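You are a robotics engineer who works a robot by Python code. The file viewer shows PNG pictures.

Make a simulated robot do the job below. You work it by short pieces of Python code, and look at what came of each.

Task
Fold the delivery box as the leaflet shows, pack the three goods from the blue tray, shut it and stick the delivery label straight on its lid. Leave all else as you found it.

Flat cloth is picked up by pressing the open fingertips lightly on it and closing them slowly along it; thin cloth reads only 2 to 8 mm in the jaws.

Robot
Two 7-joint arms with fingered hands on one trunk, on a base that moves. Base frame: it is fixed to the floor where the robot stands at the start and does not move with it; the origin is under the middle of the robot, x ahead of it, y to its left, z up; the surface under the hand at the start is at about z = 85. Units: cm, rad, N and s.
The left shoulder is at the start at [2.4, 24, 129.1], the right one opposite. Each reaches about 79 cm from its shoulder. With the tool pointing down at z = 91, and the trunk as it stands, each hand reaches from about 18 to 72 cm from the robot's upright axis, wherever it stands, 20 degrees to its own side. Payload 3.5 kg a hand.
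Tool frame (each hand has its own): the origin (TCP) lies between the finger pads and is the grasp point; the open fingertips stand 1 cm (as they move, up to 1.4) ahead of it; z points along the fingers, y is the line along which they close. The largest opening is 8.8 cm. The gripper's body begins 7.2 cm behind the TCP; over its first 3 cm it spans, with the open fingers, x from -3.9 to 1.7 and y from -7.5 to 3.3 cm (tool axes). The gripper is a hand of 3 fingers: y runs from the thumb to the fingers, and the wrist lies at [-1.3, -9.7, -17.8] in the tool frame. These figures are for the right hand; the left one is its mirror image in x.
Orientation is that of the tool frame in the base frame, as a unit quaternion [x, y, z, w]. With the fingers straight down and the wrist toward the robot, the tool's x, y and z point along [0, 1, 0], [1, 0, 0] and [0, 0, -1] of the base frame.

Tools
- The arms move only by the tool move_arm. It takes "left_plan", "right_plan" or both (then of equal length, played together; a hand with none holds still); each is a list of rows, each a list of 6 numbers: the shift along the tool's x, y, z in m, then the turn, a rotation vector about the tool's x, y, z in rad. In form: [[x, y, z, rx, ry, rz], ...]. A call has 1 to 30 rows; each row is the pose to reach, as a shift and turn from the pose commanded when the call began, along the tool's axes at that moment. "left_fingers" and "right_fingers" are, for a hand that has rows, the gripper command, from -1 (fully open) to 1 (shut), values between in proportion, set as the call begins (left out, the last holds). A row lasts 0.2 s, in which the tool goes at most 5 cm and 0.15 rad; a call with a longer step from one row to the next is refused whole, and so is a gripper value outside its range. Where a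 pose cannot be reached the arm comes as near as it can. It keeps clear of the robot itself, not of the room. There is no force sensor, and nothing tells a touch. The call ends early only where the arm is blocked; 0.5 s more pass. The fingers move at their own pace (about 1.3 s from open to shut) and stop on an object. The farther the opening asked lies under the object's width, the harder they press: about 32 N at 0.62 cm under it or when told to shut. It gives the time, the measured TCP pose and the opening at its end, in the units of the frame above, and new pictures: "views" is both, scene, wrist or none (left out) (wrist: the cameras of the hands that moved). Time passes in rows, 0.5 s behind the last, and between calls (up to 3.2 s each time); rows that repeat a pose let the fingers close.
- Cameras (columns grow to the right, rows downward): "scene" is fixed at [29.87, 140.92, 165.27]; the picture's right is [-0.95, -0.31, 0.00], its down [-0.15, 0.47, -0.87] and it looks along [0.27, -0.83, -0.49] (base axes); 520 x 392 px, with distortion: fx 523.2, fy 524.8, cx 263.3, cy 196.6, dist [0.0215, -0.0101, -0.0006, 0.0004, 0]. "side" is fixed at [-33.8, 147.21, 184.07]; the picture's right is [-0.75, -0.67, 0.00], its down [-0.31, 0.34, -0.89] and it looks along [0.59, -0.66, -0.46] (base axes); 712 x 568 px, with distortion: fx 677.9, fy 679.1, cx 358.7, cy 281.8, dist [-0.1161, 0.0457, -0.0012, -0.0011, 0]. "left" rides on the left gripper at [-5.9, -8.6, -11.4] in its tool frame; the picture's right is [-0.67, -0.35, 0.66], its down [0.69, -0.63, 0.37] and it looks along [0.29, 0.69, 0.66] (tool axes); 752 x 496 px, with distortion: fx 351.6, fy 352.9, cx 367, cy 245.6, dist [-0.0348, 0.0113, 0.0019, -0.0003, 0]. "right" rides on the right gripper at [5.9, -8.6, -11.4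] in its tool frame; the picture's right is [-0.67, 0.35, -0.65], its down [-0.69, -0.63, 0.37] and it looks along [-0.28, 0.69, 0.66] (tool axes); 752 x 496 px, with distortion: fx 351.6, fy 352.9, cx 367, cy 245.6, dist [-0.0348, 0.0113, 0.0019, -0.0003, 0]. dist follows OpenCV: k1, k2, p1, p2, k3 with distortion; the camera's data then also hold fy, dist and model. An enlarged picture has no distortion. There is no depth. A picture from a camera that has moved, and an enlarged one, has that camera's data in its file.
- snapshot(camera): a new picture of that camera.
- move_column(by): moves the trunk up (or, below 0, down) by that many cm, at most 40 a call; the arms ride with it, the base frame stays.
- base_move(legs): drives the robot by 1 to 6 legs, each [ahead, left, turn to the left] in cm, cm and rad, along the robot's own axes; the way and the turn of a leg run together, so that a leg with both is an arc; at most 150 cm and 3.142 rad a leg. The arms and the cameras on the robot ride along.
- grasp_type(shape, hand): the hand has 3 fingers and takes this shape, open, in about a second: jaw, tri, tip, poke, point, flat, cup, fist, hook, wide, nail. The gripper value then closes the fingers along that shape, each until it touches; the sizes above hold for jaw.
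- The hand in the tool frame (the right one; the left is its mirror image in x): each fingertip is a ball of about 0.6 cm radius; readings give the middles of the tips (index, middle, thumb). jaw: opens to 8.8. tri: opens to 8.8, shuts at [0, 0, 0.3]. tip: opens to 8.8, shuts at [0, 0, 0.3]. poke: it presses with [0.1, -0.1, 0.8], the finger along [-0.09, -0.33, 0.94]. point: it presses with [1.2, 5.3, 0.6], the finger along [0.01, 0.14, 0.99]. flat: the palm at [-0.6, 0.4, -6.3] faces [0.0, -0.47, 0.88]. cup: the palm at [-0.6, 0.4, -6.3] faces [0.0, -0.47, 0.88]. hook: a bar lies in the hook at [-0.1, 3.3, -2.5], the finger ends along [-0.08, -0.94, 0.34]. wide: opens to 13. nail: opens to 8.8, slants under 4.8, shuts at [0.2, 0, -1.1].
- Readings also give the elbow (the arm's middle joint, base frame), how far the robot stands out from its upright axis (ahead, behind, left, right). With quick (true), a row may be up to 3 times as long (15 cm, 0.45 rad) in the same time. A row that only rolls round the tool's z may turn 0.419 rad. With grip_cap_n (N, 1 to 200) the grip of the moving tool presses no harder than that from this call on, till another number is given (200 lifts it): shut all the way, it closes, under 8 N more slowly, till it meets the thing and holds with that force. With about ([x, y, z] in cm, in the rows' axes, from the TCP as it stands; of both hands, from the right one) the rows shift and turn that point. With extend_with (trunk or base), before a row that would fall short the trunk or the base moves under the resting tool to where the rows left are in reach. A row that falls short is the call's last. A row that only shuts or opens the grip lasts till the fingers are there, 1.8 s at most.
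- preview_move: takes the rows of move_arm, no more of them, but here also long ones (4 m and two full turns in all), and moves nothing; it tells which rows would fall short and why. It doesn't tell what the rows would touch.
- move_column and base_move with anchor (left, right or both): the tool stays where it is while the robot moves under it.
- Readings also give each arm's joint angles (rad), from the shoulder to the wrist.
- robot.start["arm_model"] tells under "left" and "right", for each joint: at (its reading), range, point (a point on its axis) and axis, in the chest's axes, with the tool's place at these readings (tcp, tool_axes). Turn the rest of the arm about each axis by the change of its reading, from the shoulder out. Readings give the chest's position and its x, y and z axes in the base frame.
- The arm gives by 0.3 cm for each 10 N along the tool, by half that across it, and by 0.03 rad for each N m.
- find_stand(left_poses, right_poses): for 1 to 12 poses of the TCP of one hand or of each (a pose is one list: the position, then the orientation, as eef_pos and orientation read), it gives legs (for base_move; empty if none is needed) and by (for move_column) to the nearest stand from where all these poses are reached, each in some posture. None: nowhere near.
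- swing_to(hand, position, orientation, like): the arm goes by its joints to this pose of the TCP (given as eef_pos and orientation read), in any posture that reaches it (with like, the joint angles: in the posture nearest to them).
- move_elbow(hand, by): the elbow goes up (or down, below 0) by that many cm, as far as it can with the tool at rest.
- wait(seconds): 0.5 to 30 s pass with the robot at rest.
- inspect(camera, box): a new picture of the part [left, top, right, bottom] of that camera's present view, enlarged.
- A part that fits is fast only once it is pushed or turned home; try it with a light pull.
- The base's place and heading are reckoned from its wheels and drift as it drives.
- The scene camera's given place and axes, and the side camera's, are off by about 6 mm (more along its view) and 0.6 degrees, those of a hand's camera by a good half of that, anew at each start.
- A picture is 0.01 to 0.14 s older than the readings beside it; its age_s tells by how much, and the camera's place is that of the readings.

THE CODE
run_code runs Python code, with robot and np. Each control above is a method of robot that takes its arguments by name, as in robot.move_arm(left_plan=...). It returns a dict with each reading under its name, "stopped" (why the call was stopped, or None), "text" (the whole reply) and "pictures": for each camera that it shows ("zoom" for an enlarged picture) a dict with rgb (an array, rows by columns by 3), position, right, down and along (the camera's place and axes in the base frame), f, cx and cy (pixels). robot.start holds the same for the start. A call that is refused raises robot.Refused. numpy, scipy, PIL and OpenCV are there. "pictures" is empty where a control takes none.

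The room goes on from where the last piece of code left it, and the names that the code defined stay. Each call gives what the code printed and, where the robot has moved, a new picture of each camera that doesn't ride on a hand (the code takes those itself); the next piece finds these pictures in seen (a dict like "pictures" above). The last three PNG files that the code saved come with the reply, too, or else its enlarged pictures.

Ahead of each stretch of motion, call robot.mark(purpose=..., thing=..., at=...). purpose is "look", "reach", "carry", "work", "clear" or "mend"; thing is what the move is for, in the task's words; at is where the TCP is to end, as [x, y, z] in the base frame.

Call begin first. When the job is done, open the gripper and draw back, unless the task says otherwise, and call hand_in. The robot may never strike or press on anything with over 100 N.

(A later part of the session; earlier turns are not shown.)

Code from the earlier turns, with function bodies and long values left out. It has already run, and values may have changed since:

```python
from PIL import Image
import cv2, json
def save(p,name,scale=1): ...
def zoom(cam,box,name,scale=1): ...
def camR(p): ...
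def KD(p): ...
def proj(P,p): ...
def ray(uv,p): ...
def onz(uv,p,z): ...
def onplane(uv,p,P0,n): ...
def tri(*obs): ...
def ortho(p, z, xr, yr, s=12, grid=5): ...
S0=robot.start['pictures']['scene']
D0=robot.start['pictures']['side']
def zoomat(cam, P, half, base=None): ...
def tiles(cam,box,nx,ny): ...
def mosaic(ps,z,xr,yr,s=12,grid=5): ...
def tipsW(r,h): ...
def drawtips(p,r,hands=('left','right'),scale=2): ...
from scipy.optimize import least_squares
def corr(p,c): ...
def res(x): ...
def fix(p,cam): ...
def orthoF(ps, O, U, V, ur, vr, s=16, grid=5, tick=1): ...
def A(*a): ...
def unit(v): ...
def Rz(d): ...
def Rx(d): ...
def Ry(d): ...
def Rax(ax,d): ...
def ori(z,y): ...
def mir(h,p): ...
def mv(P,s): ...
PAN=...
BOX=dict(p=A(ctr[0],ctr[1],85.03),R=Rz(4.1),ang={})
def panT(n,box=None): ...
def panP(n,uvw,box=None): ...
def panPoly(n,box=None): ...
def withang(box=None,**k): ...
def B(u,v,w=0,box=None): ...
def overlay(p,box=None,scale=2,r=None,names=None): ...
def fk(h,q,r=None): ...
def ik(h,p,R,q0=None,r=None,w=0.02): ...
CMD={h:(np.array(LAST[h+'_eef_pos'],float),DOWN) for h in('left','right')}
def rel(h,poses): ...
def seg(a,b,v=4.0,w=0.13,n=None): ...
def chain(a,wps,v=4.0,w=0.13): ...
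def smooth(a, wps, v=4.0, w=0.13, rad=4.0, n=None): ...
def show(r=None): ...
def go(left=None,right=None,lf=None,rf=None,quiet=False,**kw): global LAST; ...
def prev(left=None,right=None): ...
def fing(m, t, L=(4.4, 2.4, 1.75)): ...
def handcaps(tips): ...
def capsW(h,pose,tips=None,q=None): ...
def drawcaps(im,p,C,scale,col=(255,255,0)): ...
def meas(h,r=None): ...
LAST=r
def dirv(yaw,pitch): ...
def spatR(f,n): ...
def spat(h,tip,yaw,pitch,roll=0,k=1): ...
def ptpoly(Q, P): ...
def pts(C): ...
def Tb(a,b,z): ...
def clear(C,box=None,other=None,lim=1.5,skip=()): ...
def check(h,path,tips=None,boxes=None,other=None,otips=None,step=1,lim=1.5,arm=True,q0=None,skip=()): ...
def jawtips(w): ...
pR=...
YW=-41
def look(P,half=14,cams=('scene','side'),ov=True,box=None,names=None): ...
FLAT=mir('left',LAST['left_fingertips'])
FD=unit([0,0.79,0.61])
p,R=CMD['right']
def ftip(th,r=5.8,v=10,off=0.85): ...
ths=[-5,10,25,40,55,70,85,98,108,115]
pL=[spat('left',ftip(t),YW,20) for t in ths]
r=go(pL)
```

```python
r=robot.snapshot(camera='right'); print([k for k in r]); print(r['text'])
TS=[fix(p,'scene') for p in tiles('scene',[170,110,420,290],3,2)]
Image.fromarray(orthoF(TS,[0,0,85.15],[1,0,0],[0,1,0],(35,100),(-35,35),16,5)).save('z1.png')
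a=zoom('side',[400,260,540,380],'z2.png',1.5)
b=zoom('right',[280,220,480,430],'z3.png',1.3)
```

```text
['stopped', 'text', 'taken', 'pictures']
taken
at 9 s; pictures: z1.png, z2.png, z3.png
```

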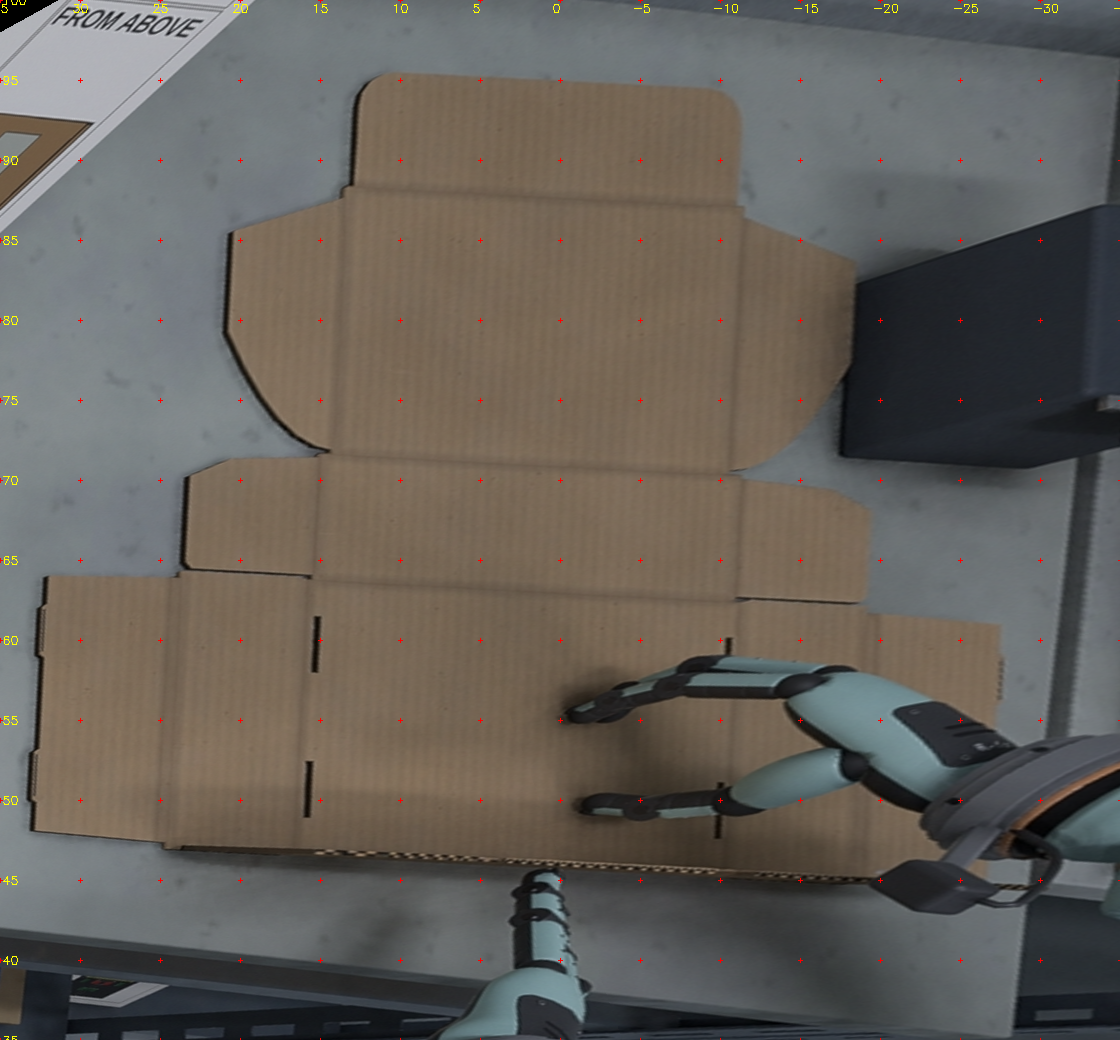

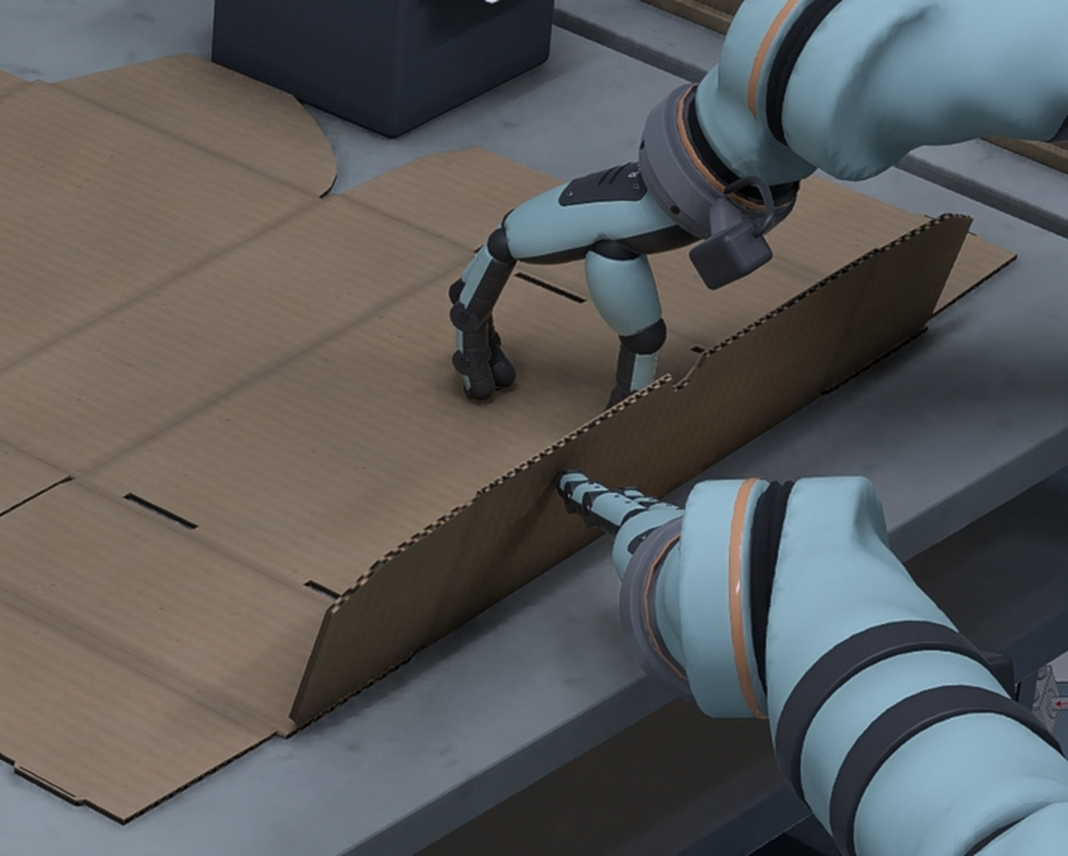

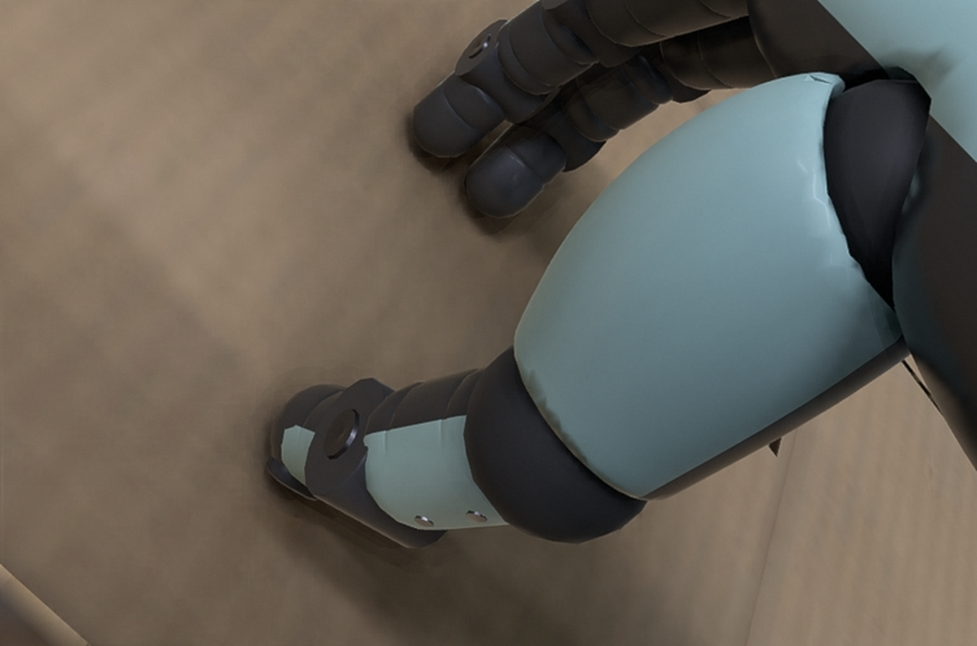

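```python
r=robot.wait(seconds=0.5); LAST=r; show(); print(r['text'])
```

```text
left [37.39 15.78 86.43] err [-0.08  0.1   0.11] rot [ 0.11 -0.27 -0.19] w 0.0 elb [3.78, 42.81, 105.16] q [ 0.01  0.71 -0.57  1.93  0.81 -0.63  0.07] 
   tips [[-0.92, 7.83, -1.62], [0.86, 8.95, -2.09], [-3.37, 4.83, -3.92]]
right [52.26 -1.   86.22] err [-0.1   0.25  0.47] rot [ 0.1  -0.56  0.11] w 5.35 elb [22.7, -23.78, 106.19] q [ 0.69  0.15 -0.81  1.23  0.46 -1.33  1.28] 
   tips [[0.42, 3.18, 0.3], [-0.88, 2.8, 0.33], [-0.08, -3.65, 0.24]]
t 9.2 stopped None chest [-2.28, 0.15, 128.91] base [0.42, -0.09, -0.0]
t: 9.2
left_eef_pos: [37.39, 15.78, 86.43]
left_orientation: [0.9, 0.408, 0.066, 0.14]
left_width: 0.0
left_shape: flat
left_fingertips: [[-0.92, 7.83, -1.62], [0.86, 8.95, -2.09], [-3.37, 4.83, -3.92]]
left_joint angles: [0.012, 0.712, -0.574, 1.932, 0.812, -0.63, 0.065]
left_elbow: [3.78, 42.81, 105.16]
right_eef_pos: [52.26, -1.0, 86.22]
right_orientation: [0.681, 0.733, 0.004, 0.003]
right_width: 5.35
right_shape: jaw
right_fingertips: [[0.42, 3.18, 0.3], [-0.88, 2.8, 0.33], [-0.08, -3.65, 0.24]]
right_joint angles: [0.693, 0.148, -0.808, 1.225, 0.459, -1.326, 1.281]
right_elbow: [22.7, -23.78, 106.19]
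trunk travel left (down, up): [-36.5, 9.0]
robot x, y, heading: [0.42, -0.09, -0.0]
stands out: [58.0, 23.0, 50.4, 31.3]
chest position: [-2.28, 0.15, 128.91]
chest axes: [[0.9997, 0.0, -0.023], [0.0, 1.0, -0.0011], [0.023, 0.0011, 0.9997]]
at 9 s; pictures: scene, side
```

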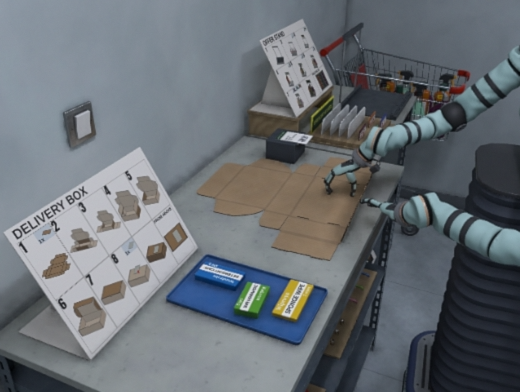

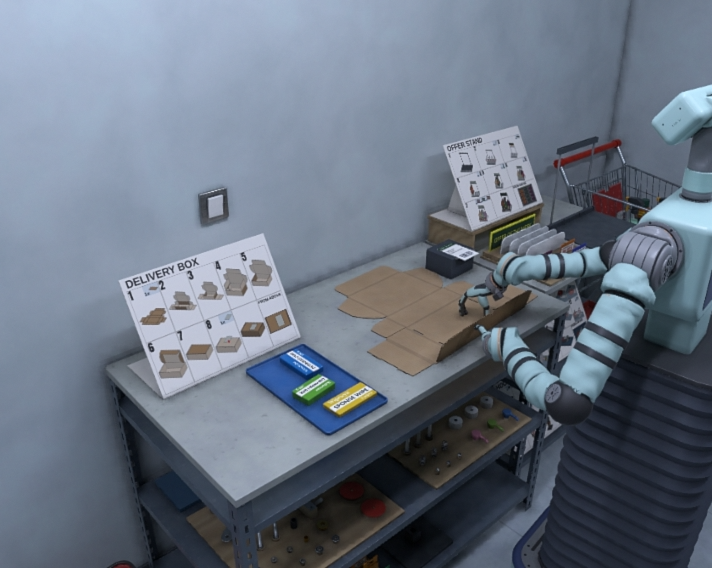

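```python
V_=look(B(-2,3,3),10,('scene','right','left'),ov=True,names=['floor'])
for c in V_: print(c,V_[c]['age_s'])
```

```text
scene 0.028
right 0.044
left 0.037
at 9 s; pictures: z1.png, z2.png, z3.png
```

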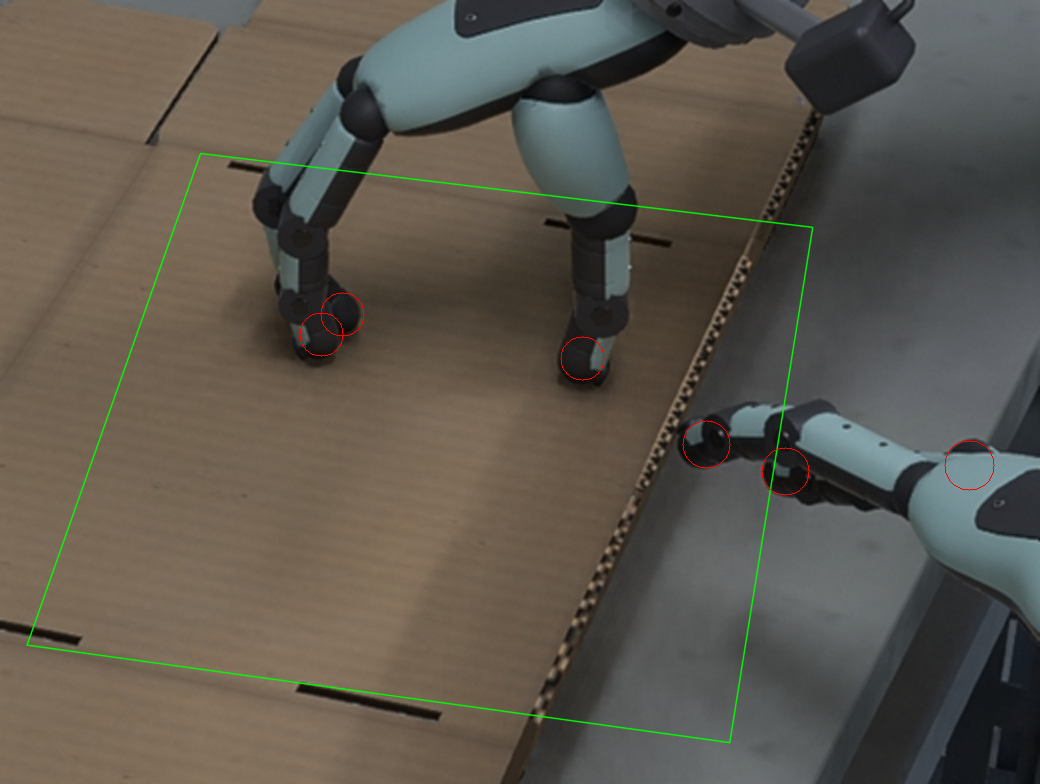

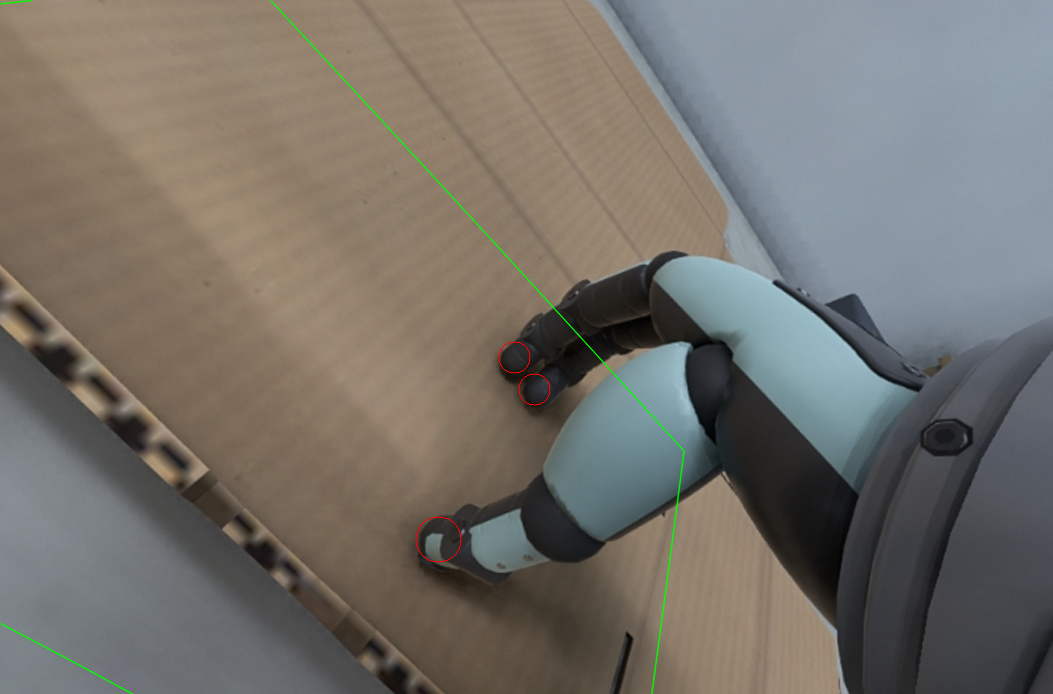

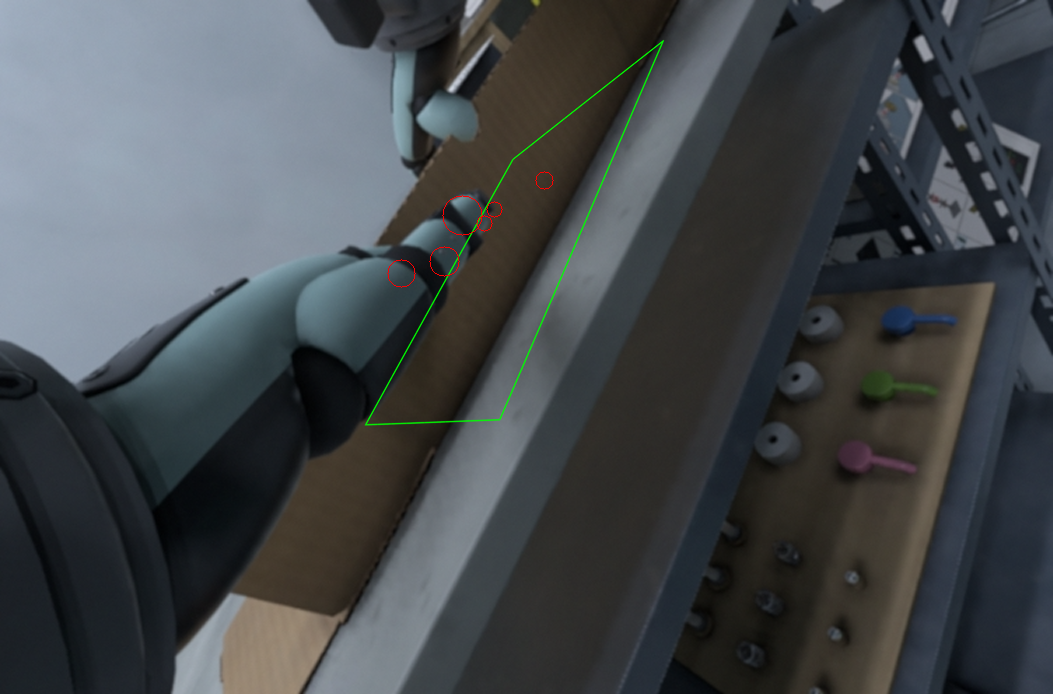

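```python
ims=[]
def strip():
    p=fix(robot.inspect(camera='scene',box=[285,165,395,248])['pictures']['zoom'],'scene'); return p
ps=[strip()]
for i in range(3):
    r=robot.wait(seconds=0.5); LAST=r; ps.append(strip())
    print(r['t'],meas('left')[0]-CMD['left'][0],r['left_fingertips'],'|',meas('right')[0]-CMD['right'][0],r['right_fingertips'])
Image.fromarray(np.vstack([np.hstack([ps[0]['rgb'],ps[1]['rgb']]),np.hstack([ps[2]['rgb'],ps[3]['rgb']])])).save('z1.png')
```

```text
9.7 [-0.1   0.14  0.13] [[-0.85, 7.62, -1.6], [0.97, 9.12, -1.98], [-3.37, 4.83, -3.92]] | [-0.14  0.24  0.48] [[0.47, 3.06, 0.27], [-0.94, 2.96, 0.35], [0.03, -3.4, 0.19]]
10.2 [-0.11  0.15  0.16] [[-0.97, 7.76, -1.68], [1.0, 9.15, -1.84], [-3.37, 4.83, -3.92]] | [-0.19  0.12  0.59] [[0.48, 2.8, 0.36], [-1.05, 3.0, 0.31], [0.07, -3.08, 0.31]]
10.7 [-0.19  0.04  0.23] [[-0.97, 7.76, -1.68], [0.91, 9.0, -1.69], [-3.37, 4.83, -3.92]] | [-0.14  0.09  0.6 ] [[0.48, 2.86, 0.31], [-0.98, 3.2, 0.33], [-0.08, -2.87, 0.29]]
at 11 s; pictures: scene, side, z1.png
```

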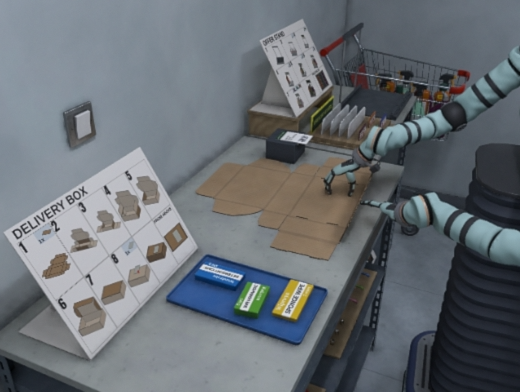

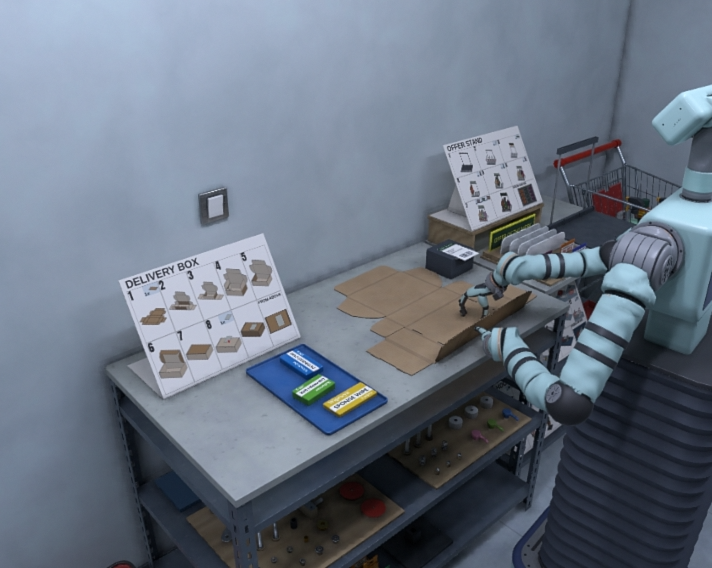

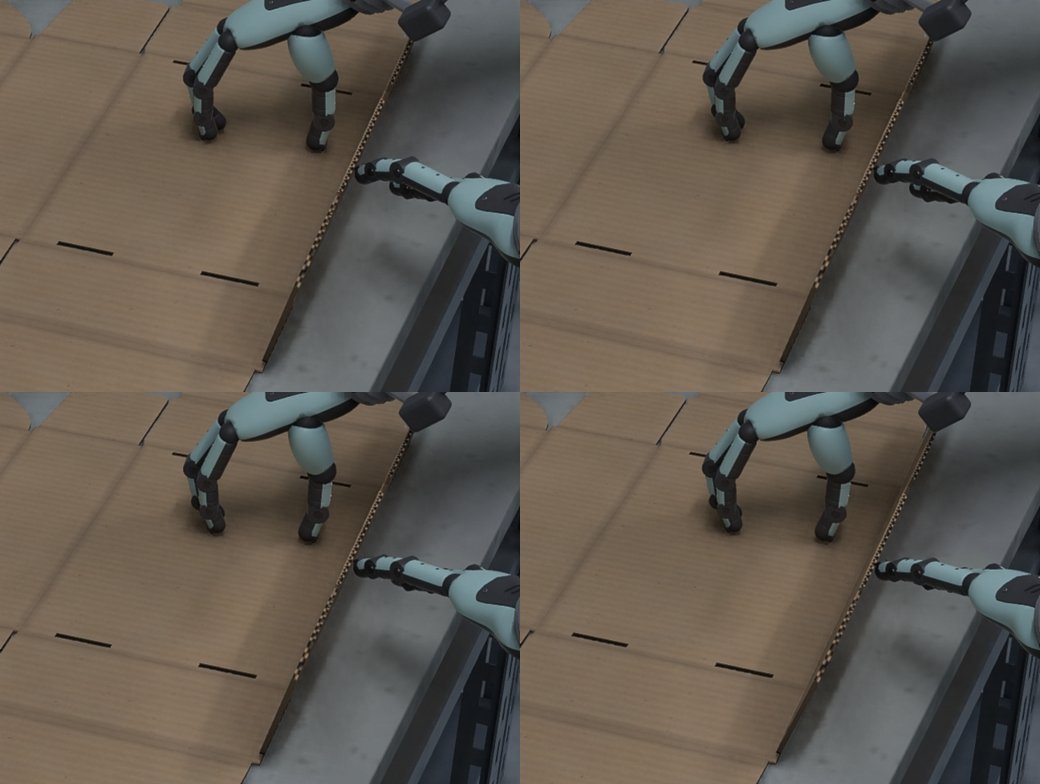

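```python
def fitbox(obs,free,box=None,verbose=True,tilt=False):
    # obs: (panel,(u,v[,w]),pixel,picture)
    box=box or BOX; y0=box['R'].as_euler('ZYX',degrees=True)
    def mk(x):
        b=dict(p=box['p'].copy(),R=box['R'],ang=dict(box['ang'])); d=dict(zip(free,x))
        b['p']+=A(d.get('x',0),d.get('y',0),d.get('z',0)); b['R']=Rz(d.get('yaw',0))*box['R']*Ry(d.get('pitch',0))*Rx(d.get('roll',0))
        for k in d:
            if k in PAN: b['ang'][k]=box['ang'].get(k,0)+d[k]
        return b
    def res(x):
        b=mk(x); r=[]
        for n,uv,px,p in obs:
            P=panP(n,list(uv)+[0]*(3-len(uv)),b); r+=list((proj(P,p)[0]-px)*((P-p['position'])@p['along'])/p['f'])
        return np.r_[r,1e-3*np.array(x)]
    s=least_squares(res,np.zeros(len(free))); b=mk(s.x)
    if verbose: print('p',b['p'],'ypr',b['R'].as_euler('ZYX',degrees=True),{k:round(v,1) for k,v in b['ang'].items()},'\nres',s.fun[:2*len(obs)])
    return b
def px(c,r,s): return A((c+.5)/s-.5,(r+.5)/s-.5)
BOX=dict(p=A(54.7,2.6,85.05),R=Rz(-2.9),ang=dict(front=78))
V_=look(B(0,0,3),22,('scene','side'))
```

```text
at 11 s; pictures: z1.png, z2.png
```

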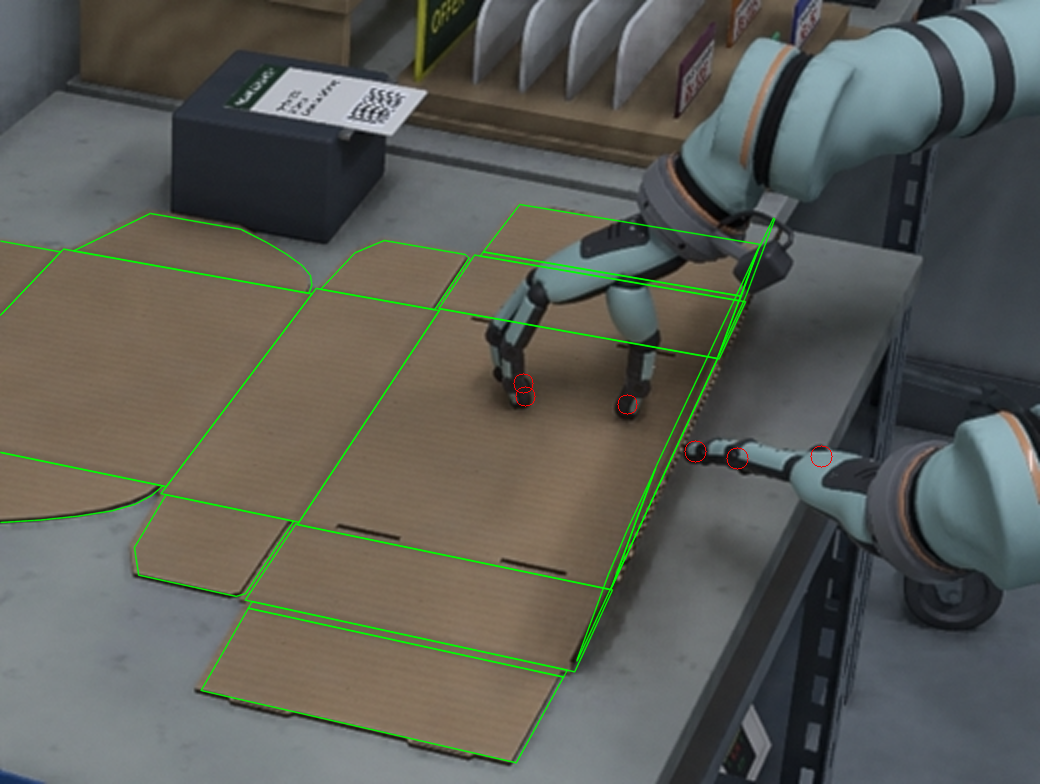

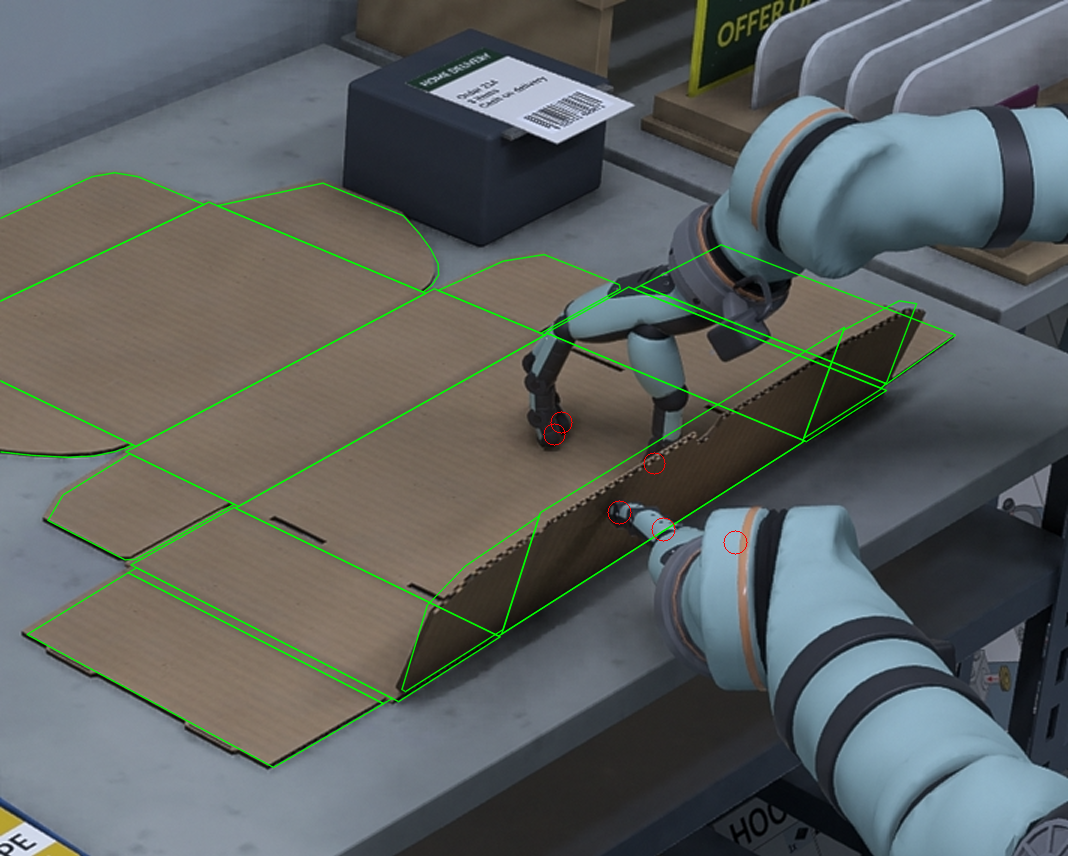

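```python
s_,d_=V_['scene'],V_['side']
BOX=fitbox([('inL',(7.93,29.8,.08),px(24,631,1.5),d_),('inL',(-7.93,29.8,.08),px(269,765,1.5),d_),('inR',(-7.93,-29.8,.08),px(954,334,1.5),d_),
 ('floor',(4.54,12.9,.08),px(368,531,2),s_),('floor',(-4.54,12.9,.08),px(533,566,2),s_),('inL',(7.93,29.8,.08),px(197,688,2),s_),
 ('feL',(-14.6,21.3),px(434,611,1.5),d_),('feR',(-14.6,-21.3),px(924,312,1.5),d_),('front',(-16.4,1.0),px(692,435,1.5),d_)],['x','y','yaw','front','feL','feR'])
p,R=CMD['left']
robot.mark(purpose='clear',thing='front wall of the delivery box',at=[float(v) for v in p+A(-4,0.3,-1.2)])
r=go(chain(CMD['left'],[(p+A(-4,0.3,-1.2),R)],v=1.5))
V_=look(B(-5,0,3),20,('scene','side'))
```

```text
p [54.84  2.68 85.05] ypr [-3.07  0.    0.  ] {'front': np.float64(72.6), 'feL': np.float64(-0.7), 'feR': np.float64(-1.1)} 
res [-0.07  0.02 -0.05 -0.02 -0.04 -0.01  0.02  0.06  0.06  0.04 -0.05  0.02 -0.06  0.07  0.04 -0.05  0.17 -0.22]
left [33.18 16.13 85.34] err [-0.29  0.15  0.22] rot [-0.02 -0.02  0.14] w 0.0 elb [0.05, 42.95, 105.28] q [-0.12  0.72 -0.56  2.    0.73 -0.58  0.05] 
   tips [[-0.97, 7.76, -1.68], [0.85, 8.8, -1.61], [-3.37, 4.83, -3.92]]
right [52.33 -1.14 86.28] err [-0.03  0.11  0.53] rot [ 0.17 -0.16  0.03] w 4.77 elb [22.8, -23.9, 106.61] q [ 0.7   0.15 -0.81  1.22  0.47 -1.33  1.28] 
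   tips [[0.48, 2.86, 0.31], [-0.92, 3.0, 0.18], [-0.07, -2.96, 0.28]]
t 12.6 stopped None chest [-2.29, 0.08, 128.94] base [0.42, -0.09, -0.0]
at 13 s; pictures: scene, side, z1.png, z2.png
```

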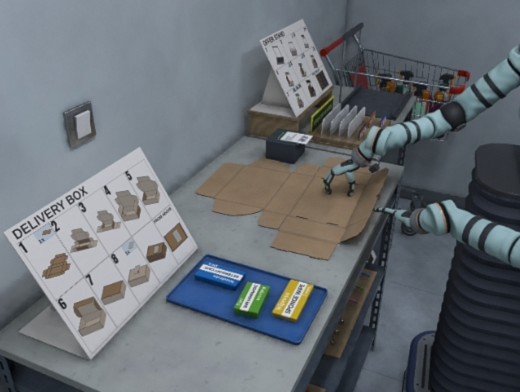

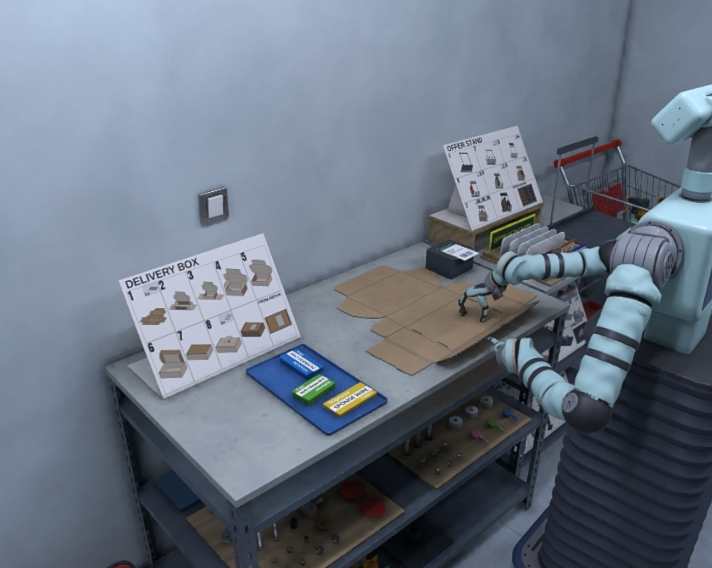

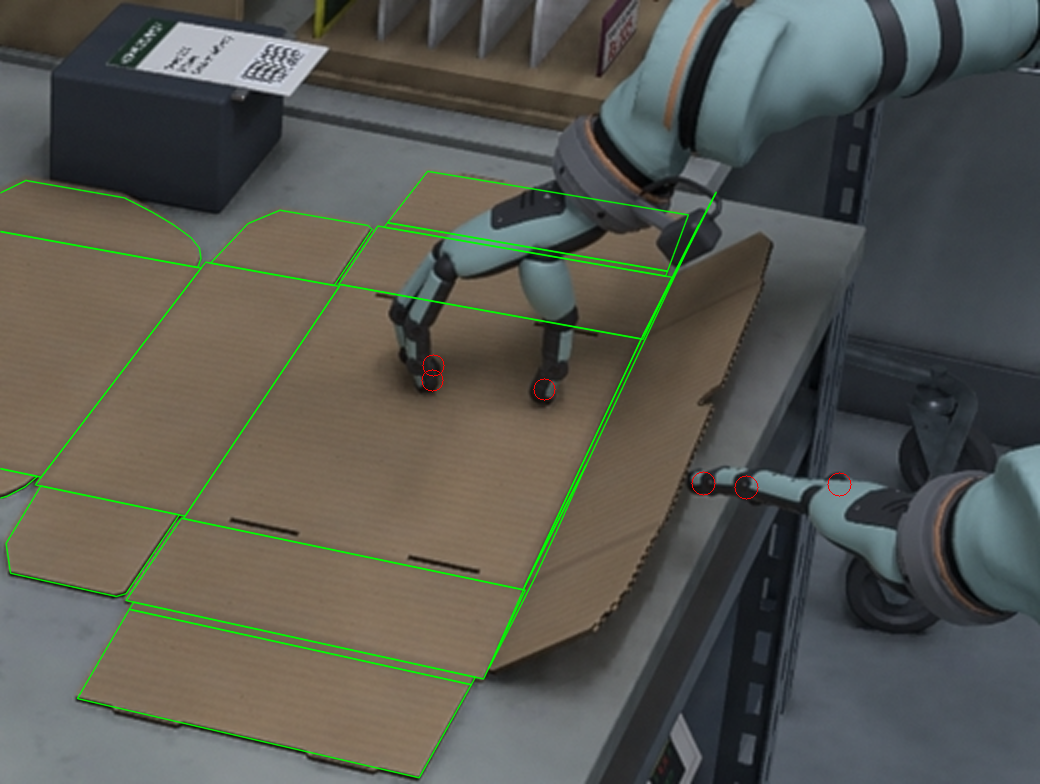

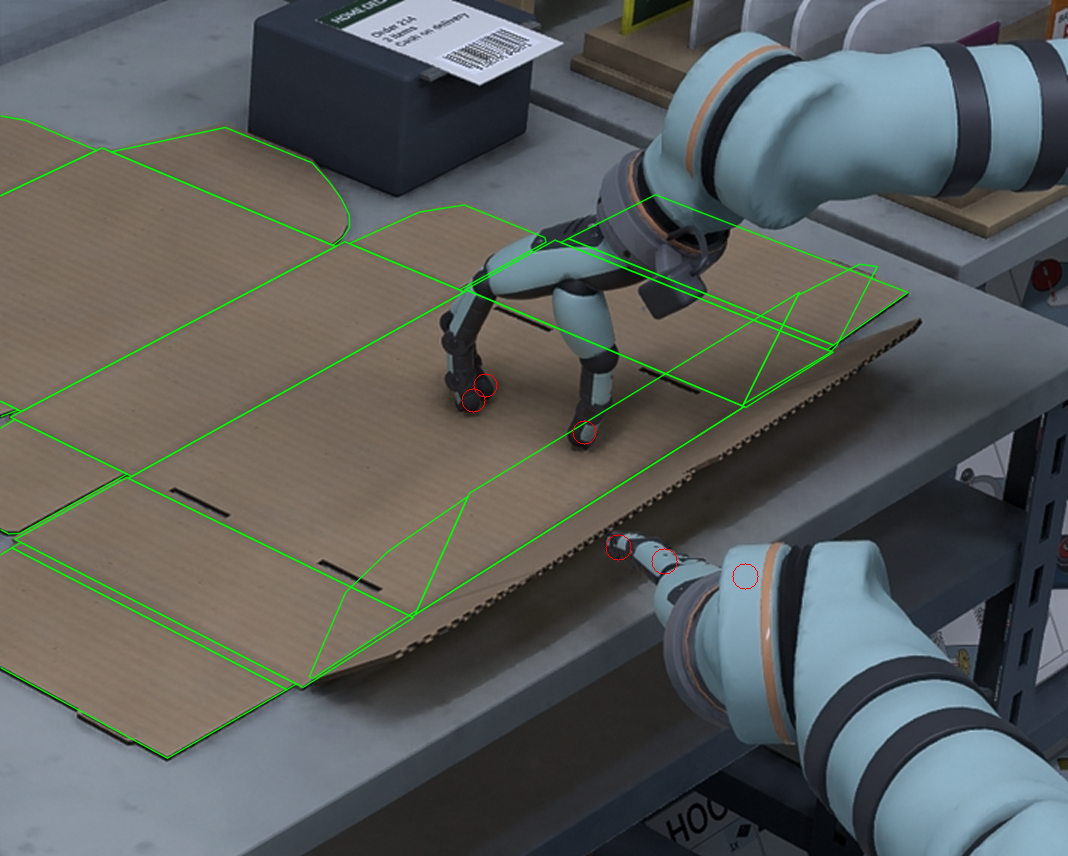

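```python
s_,d_=V_['scene'],V_['side']
BOX=fitbox([('feL',(-14.6,21.3),px(398,657,1.5),d_),('feR',(-14.6,-21.3),px(921,322,1.5),d_),('feL',(-14.6,21.3),px(596,630,2),s_),('feR',(-14.6,-21.3),px(761,234,2),s_)],['front','feL','feR'])
print(clear(capsW('left',meas('left'))))
for i in range(2):
    r=robot.wait(seconds=0.5); LAST=r
    print(r['t'],meas('left')[0]-CMD['left'][0],r['left_fingertips'],'|',meas('right')[0]-CMD['right'][0],r['right_fingertips'])
T=tipsW(LAST,'left')[1]
p=fix(zoomat('scene',T,4,fix(S0,'scene')),'scene'); save(p,'z1.png',2)
T=tipsW(LAST,'right').mean(0)
p=fix(zoomat('scene',T+A(0,0,2),5,fix(S0,'scene')),'scene'); save(p,'z2.png',2)
```

```text
p [54.84  2.68 85.05] ypr [-3.07  0.    0.  ] {'front': np.float64(46.1), 'feL': np.float64(-6.7), 'feR': np.float64(-6.4)} 
res [-0.03  0.04  0.03 -0.06 -0.03  0.01  0.11 -0.04]
front:1.3(middle3)
13.1 [-0.28  0.15  0.21] [[-0.97, 7.76, -1.68], [0.85, 8.8, -1.61], [-3.37, 4.83, -3.92]] | [-0.02  0.11  0.53] [[0.48, 2.86, 0.31], [-0.92, 3.0, 0.18], [-0.07, -2.96, 0.28]]
13.6 [-0.28  0.15  0.21] [[-0.97, 7.76, -1.68], [0.85, 8.8, -1.61], [-3.37, 4.83, -3.92]] | [0.   0.12 0.54] [[0.48, 2.86, 0.31], [-0.92, 3.0, 0.18], [-0.07, -2.96, 0.28]]
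at 14 s; pictures: scene, side, z1.png, z2.png
```

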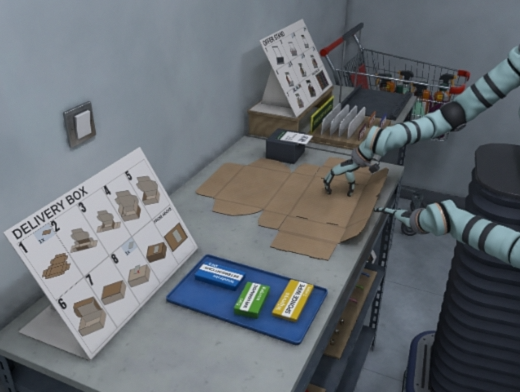

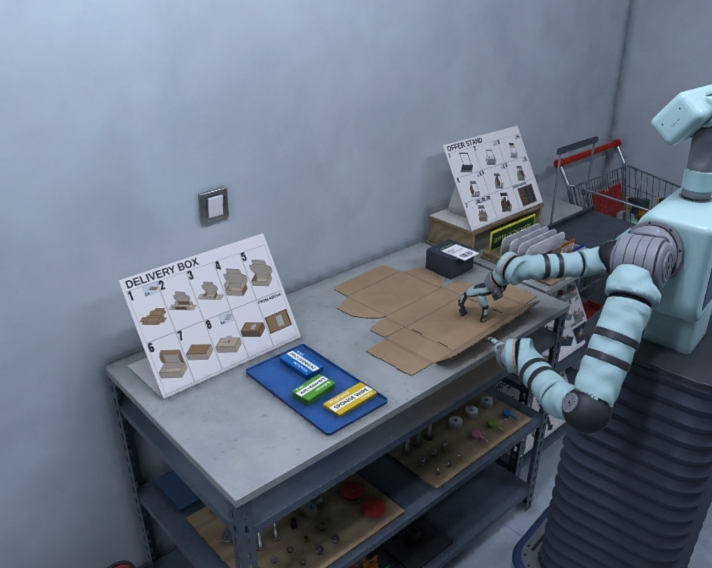

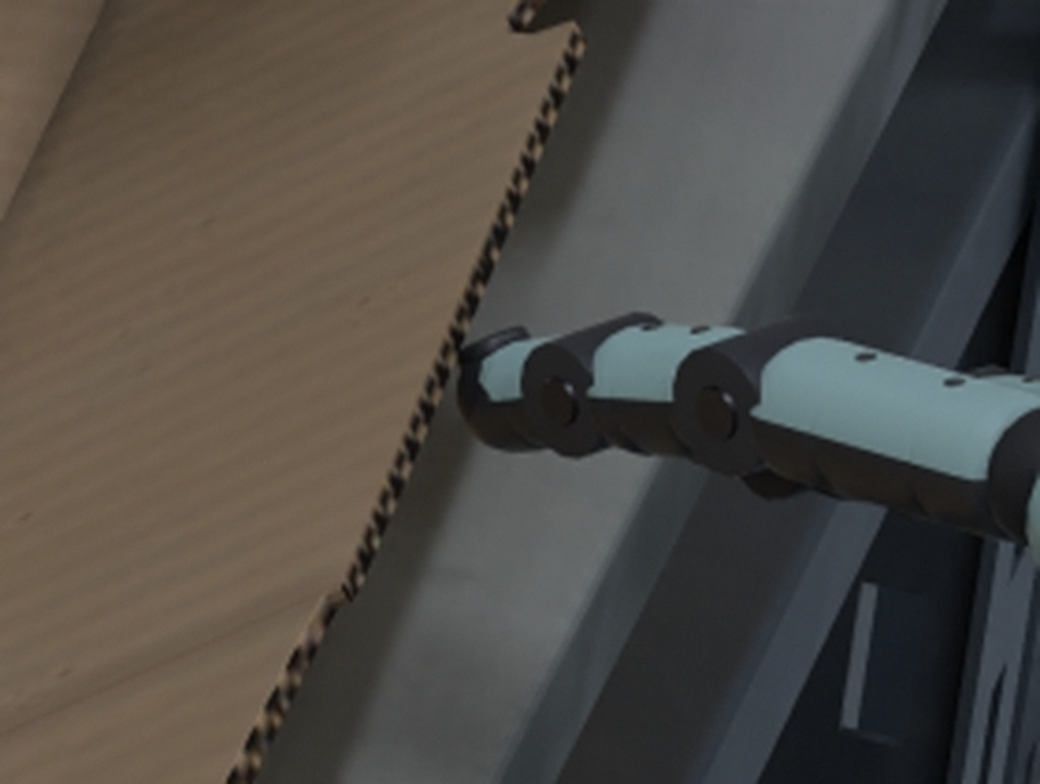

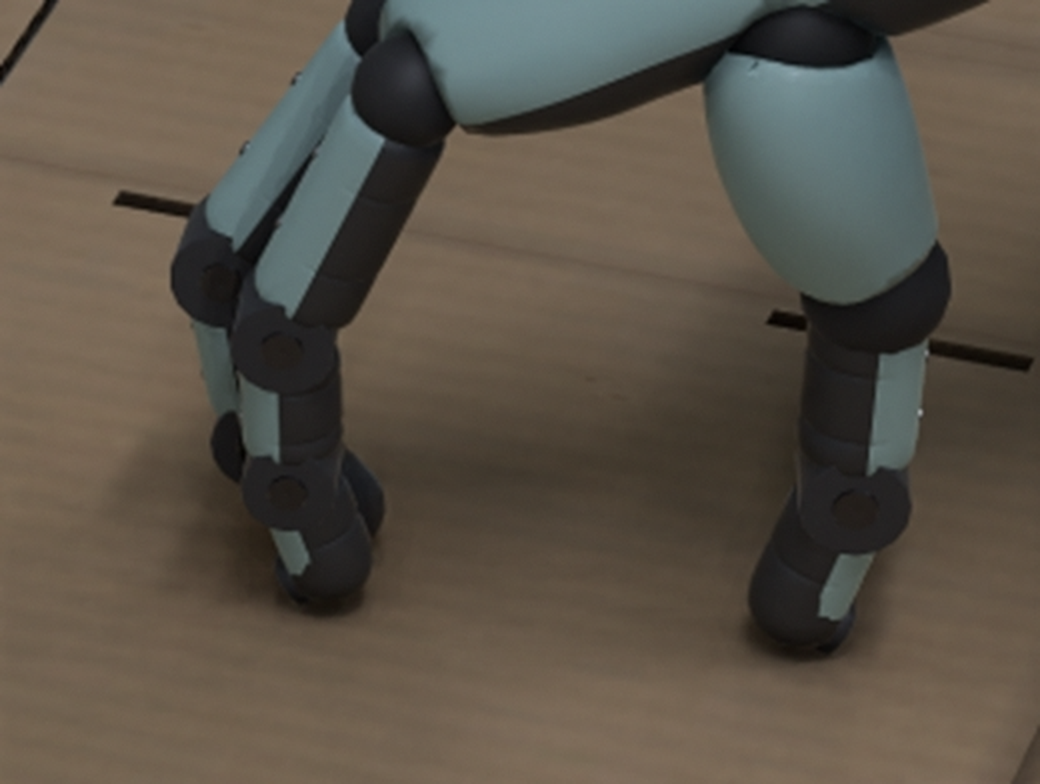

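```python
BOX['ang']=dict(front=40)
def lowered(dz): r=dict(LAST); r['chest position']=list(np.array(LAST['chest position'])+A(0,0,dz)); return r
def ikbest(h,pose,r=None,n=6,q0=None):
    rs=np.random.RandomState(0); out=[]
    q0=np.array(LAST[h+'_joint angles'] if q0 is None else q0)
    for i in range(n):
        q,e=ik(h,*pose,q0+(rs.randn(7)*0.7 if i else 0),r,w=0.005); out.append((e,q))
        if e<0.1: break
    e,q=min(out,key=lambda t:t[0]); return round(e,2),q,fk(h,q,r)[2][3]
c=Tb(2.55,3.5,85.05); BT=dict(p=c,R=Rz(-6),ang=dict(front=40)); print(c)
for dz in(0,-10,-16,-22):
    r=lowered(dz); print('dz',dz)
    for yaw in(-96,-85,-75):
        print(' L under',yaw,ikbest('left',spat('left',B(17.5,10.5,0.9,BT),yaw,20),r))
    print(' R corner',ikbest('right',spat('right',B(7.7,7,0.8,BT),20,28),r))
    print(' R seesaw',ikbest('right',spat('right',B(-6.5,0,0,BT),15,55),r))
    print(' L front',ikbest('left',spat('left',B(-14.5,8,3,BT),-55,20),r))
```

```text
[41.28  3.21 85.05]
dz 0
 L under -96 (np.float64(7.26), array([ 1.06,  0.38, -1.83,  0.2 , -2.82, -1.31, -1.82]), array([ 29.02,  28.01, 114.52]))
 L under -85 (np.float64(4.7), array([ 1.03,  0.38, -1.78,  0.2 , -2.81, -1.25, -1.76]), array([ 28.48,  28.33, 113.72]))
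 L under -75 (np.float64(2.34), array([ 0.94,  0.37, -1.12,  0.2 ,  2.84, -1.2 , -1.65]), array([ 27.95,  28.43, 112.94]))
 R corner (np.float64(0.0), array([ 0.51,  0.12, -1.08,  1.4 ,  0.12, -1.17,  1.35]), array([ 17.38, -23.54, 102.89]))
 R seesaw (np.float64(0.0), array([ 0.18,  0.08, -0.95,  1.88,  0.61, -2.02,  1.41]), array([  8.03, -23.77,  99.41]))
 L front (np.float64(0.0), array([-0.14,  1.09, -0.87,  2.07,  0.72, -0.16, -0.13]), array([ -0.55,  49.94, 113.13]))
dz -10
 L under -96 (np.float64(4.07), array([ 1.19,  0.44, -1.74,  0.2 , -2.84, -1.57, -1.59]), array([ 30.95,  28.6 , 108.56]))
 L under -85 (np.float64(1.33), array([ 1.15,  0.45, -1.69,  0.2 , -2.84, -1.5 , -1.52]), array([ 30.57,  29.  , 107.84]))
 L under -75 (np.float64(0.0), array([ 0.81,  0.38, -0.09,  0.66,  1.85, -1.57, -1.08]), array([ 26.24,  31.5 , 101.65]))
 R corner (np.float64(0.0), array([ 0.54,  0.13, -0.96,  1.71,  0.35, -1.53,  1.3 ]), array([ 18.48, -23.92,  93.53]))
 R seesaw (np.float64(0.0), array([-0.03, -0.29, -0.75,  2.09,  0.52, -2.44,  1.19]), array([  2.32, -13.46,  90.61]))
 L front (np.float64(0.0), array([-0.31,  1.21, -0.55,  2.41,  0.88, -0.42, -0.02]), array([ -2.99,  51.7 , 107.05]))
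dz -16
 L under -96 (np.float64(2.64), array([ 1.26,  0.47, -1.69,  0.2 , -2.83, -1.71, -1.45]), array([ 31.89,  28.83, 105.25]))
 L under -85 (np.float64(0.0), array([ 1.05,  0.37,  0.06,  0.38,  1.83, -1.85, -1.11]), array([ 30.48,  29.89, 102.07]))
 L under -75 (np.float64(0.0), array([ 0.78,  0.48, -0.2 ,  0.92,  1.96, -1.6 , -0.84]), array([25.52, 34.33, 96.16]))
 R corner (np.float64(0.0), array([ 0.57,  0.09, -0.87,  1.83,  0.49, -1.75,  1.3 ]), array([ 19.35, -22.64,  88.11]))
 R seesaw (np.float64(0.0), array([ 1.32,  0.43, -1.42,  2.21,  1.6 , -1.98,  2.42]), array([ 32.71, -26.55, 107.26]))
 L front (np.float64(1.42), array([-0.49,  0.66, -0.  ,  2.49,  1.54, -1.2 , -0.33]), array([-10.56,  41.96,  91.4 ]))
dz -22
 L under -96 (np.float64(1.58), array([ 1.35,  0.51, -1.66,  0.2 , -2.81, -1.84, -1.31]), array([ 32.62,  28.97, 102.1 ]))
 L under -85 (np.float64(0.0), array([ 1.  ,  0.47, -0.13,  0.69,  2.06, -1.91, -0.84]), array([29.46, 32.49, 95.38]))
 L under -75 (np.float64(0.0), array([ 0.82,  0.58, -0.26,  1.07,  2.04, -1.62, -0.67]), array([25.86, 36.44, 92.08]))
 R corner (np.float64(0.0), array([ 0.61,  0.  , -0.75,  1.92,  0.6 , -1.98,  1.29]), array([ 20.13, -20.05,  82.9 ]))
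 R seesaw (np.float64(0.0), array([ 1.58,  0.49, -1.41,  2.26,  1.77, -1.85,  2.43]), array([ 33.67, -25.89, 109.88]))
 L front (np.float64(4.13), array([-0.4 ,  1.15,  0.  ,  2.49,  1.78, -0.83, -0.33]), array([-4.6 , 51.49, 95.23]))
at 14 s; pictures: none, as the robot has not moved
```

```python
BOX['ang']=dict(front=40)
V_=look(B(-11,0,3),15,('scene','side'),names=['front','feL','feR'])
a=zoom('scene',[330,120,520,392],'z3.png',2)
```

```text
at 14 s; pictures: z1.png, z2.png, z3.png
```

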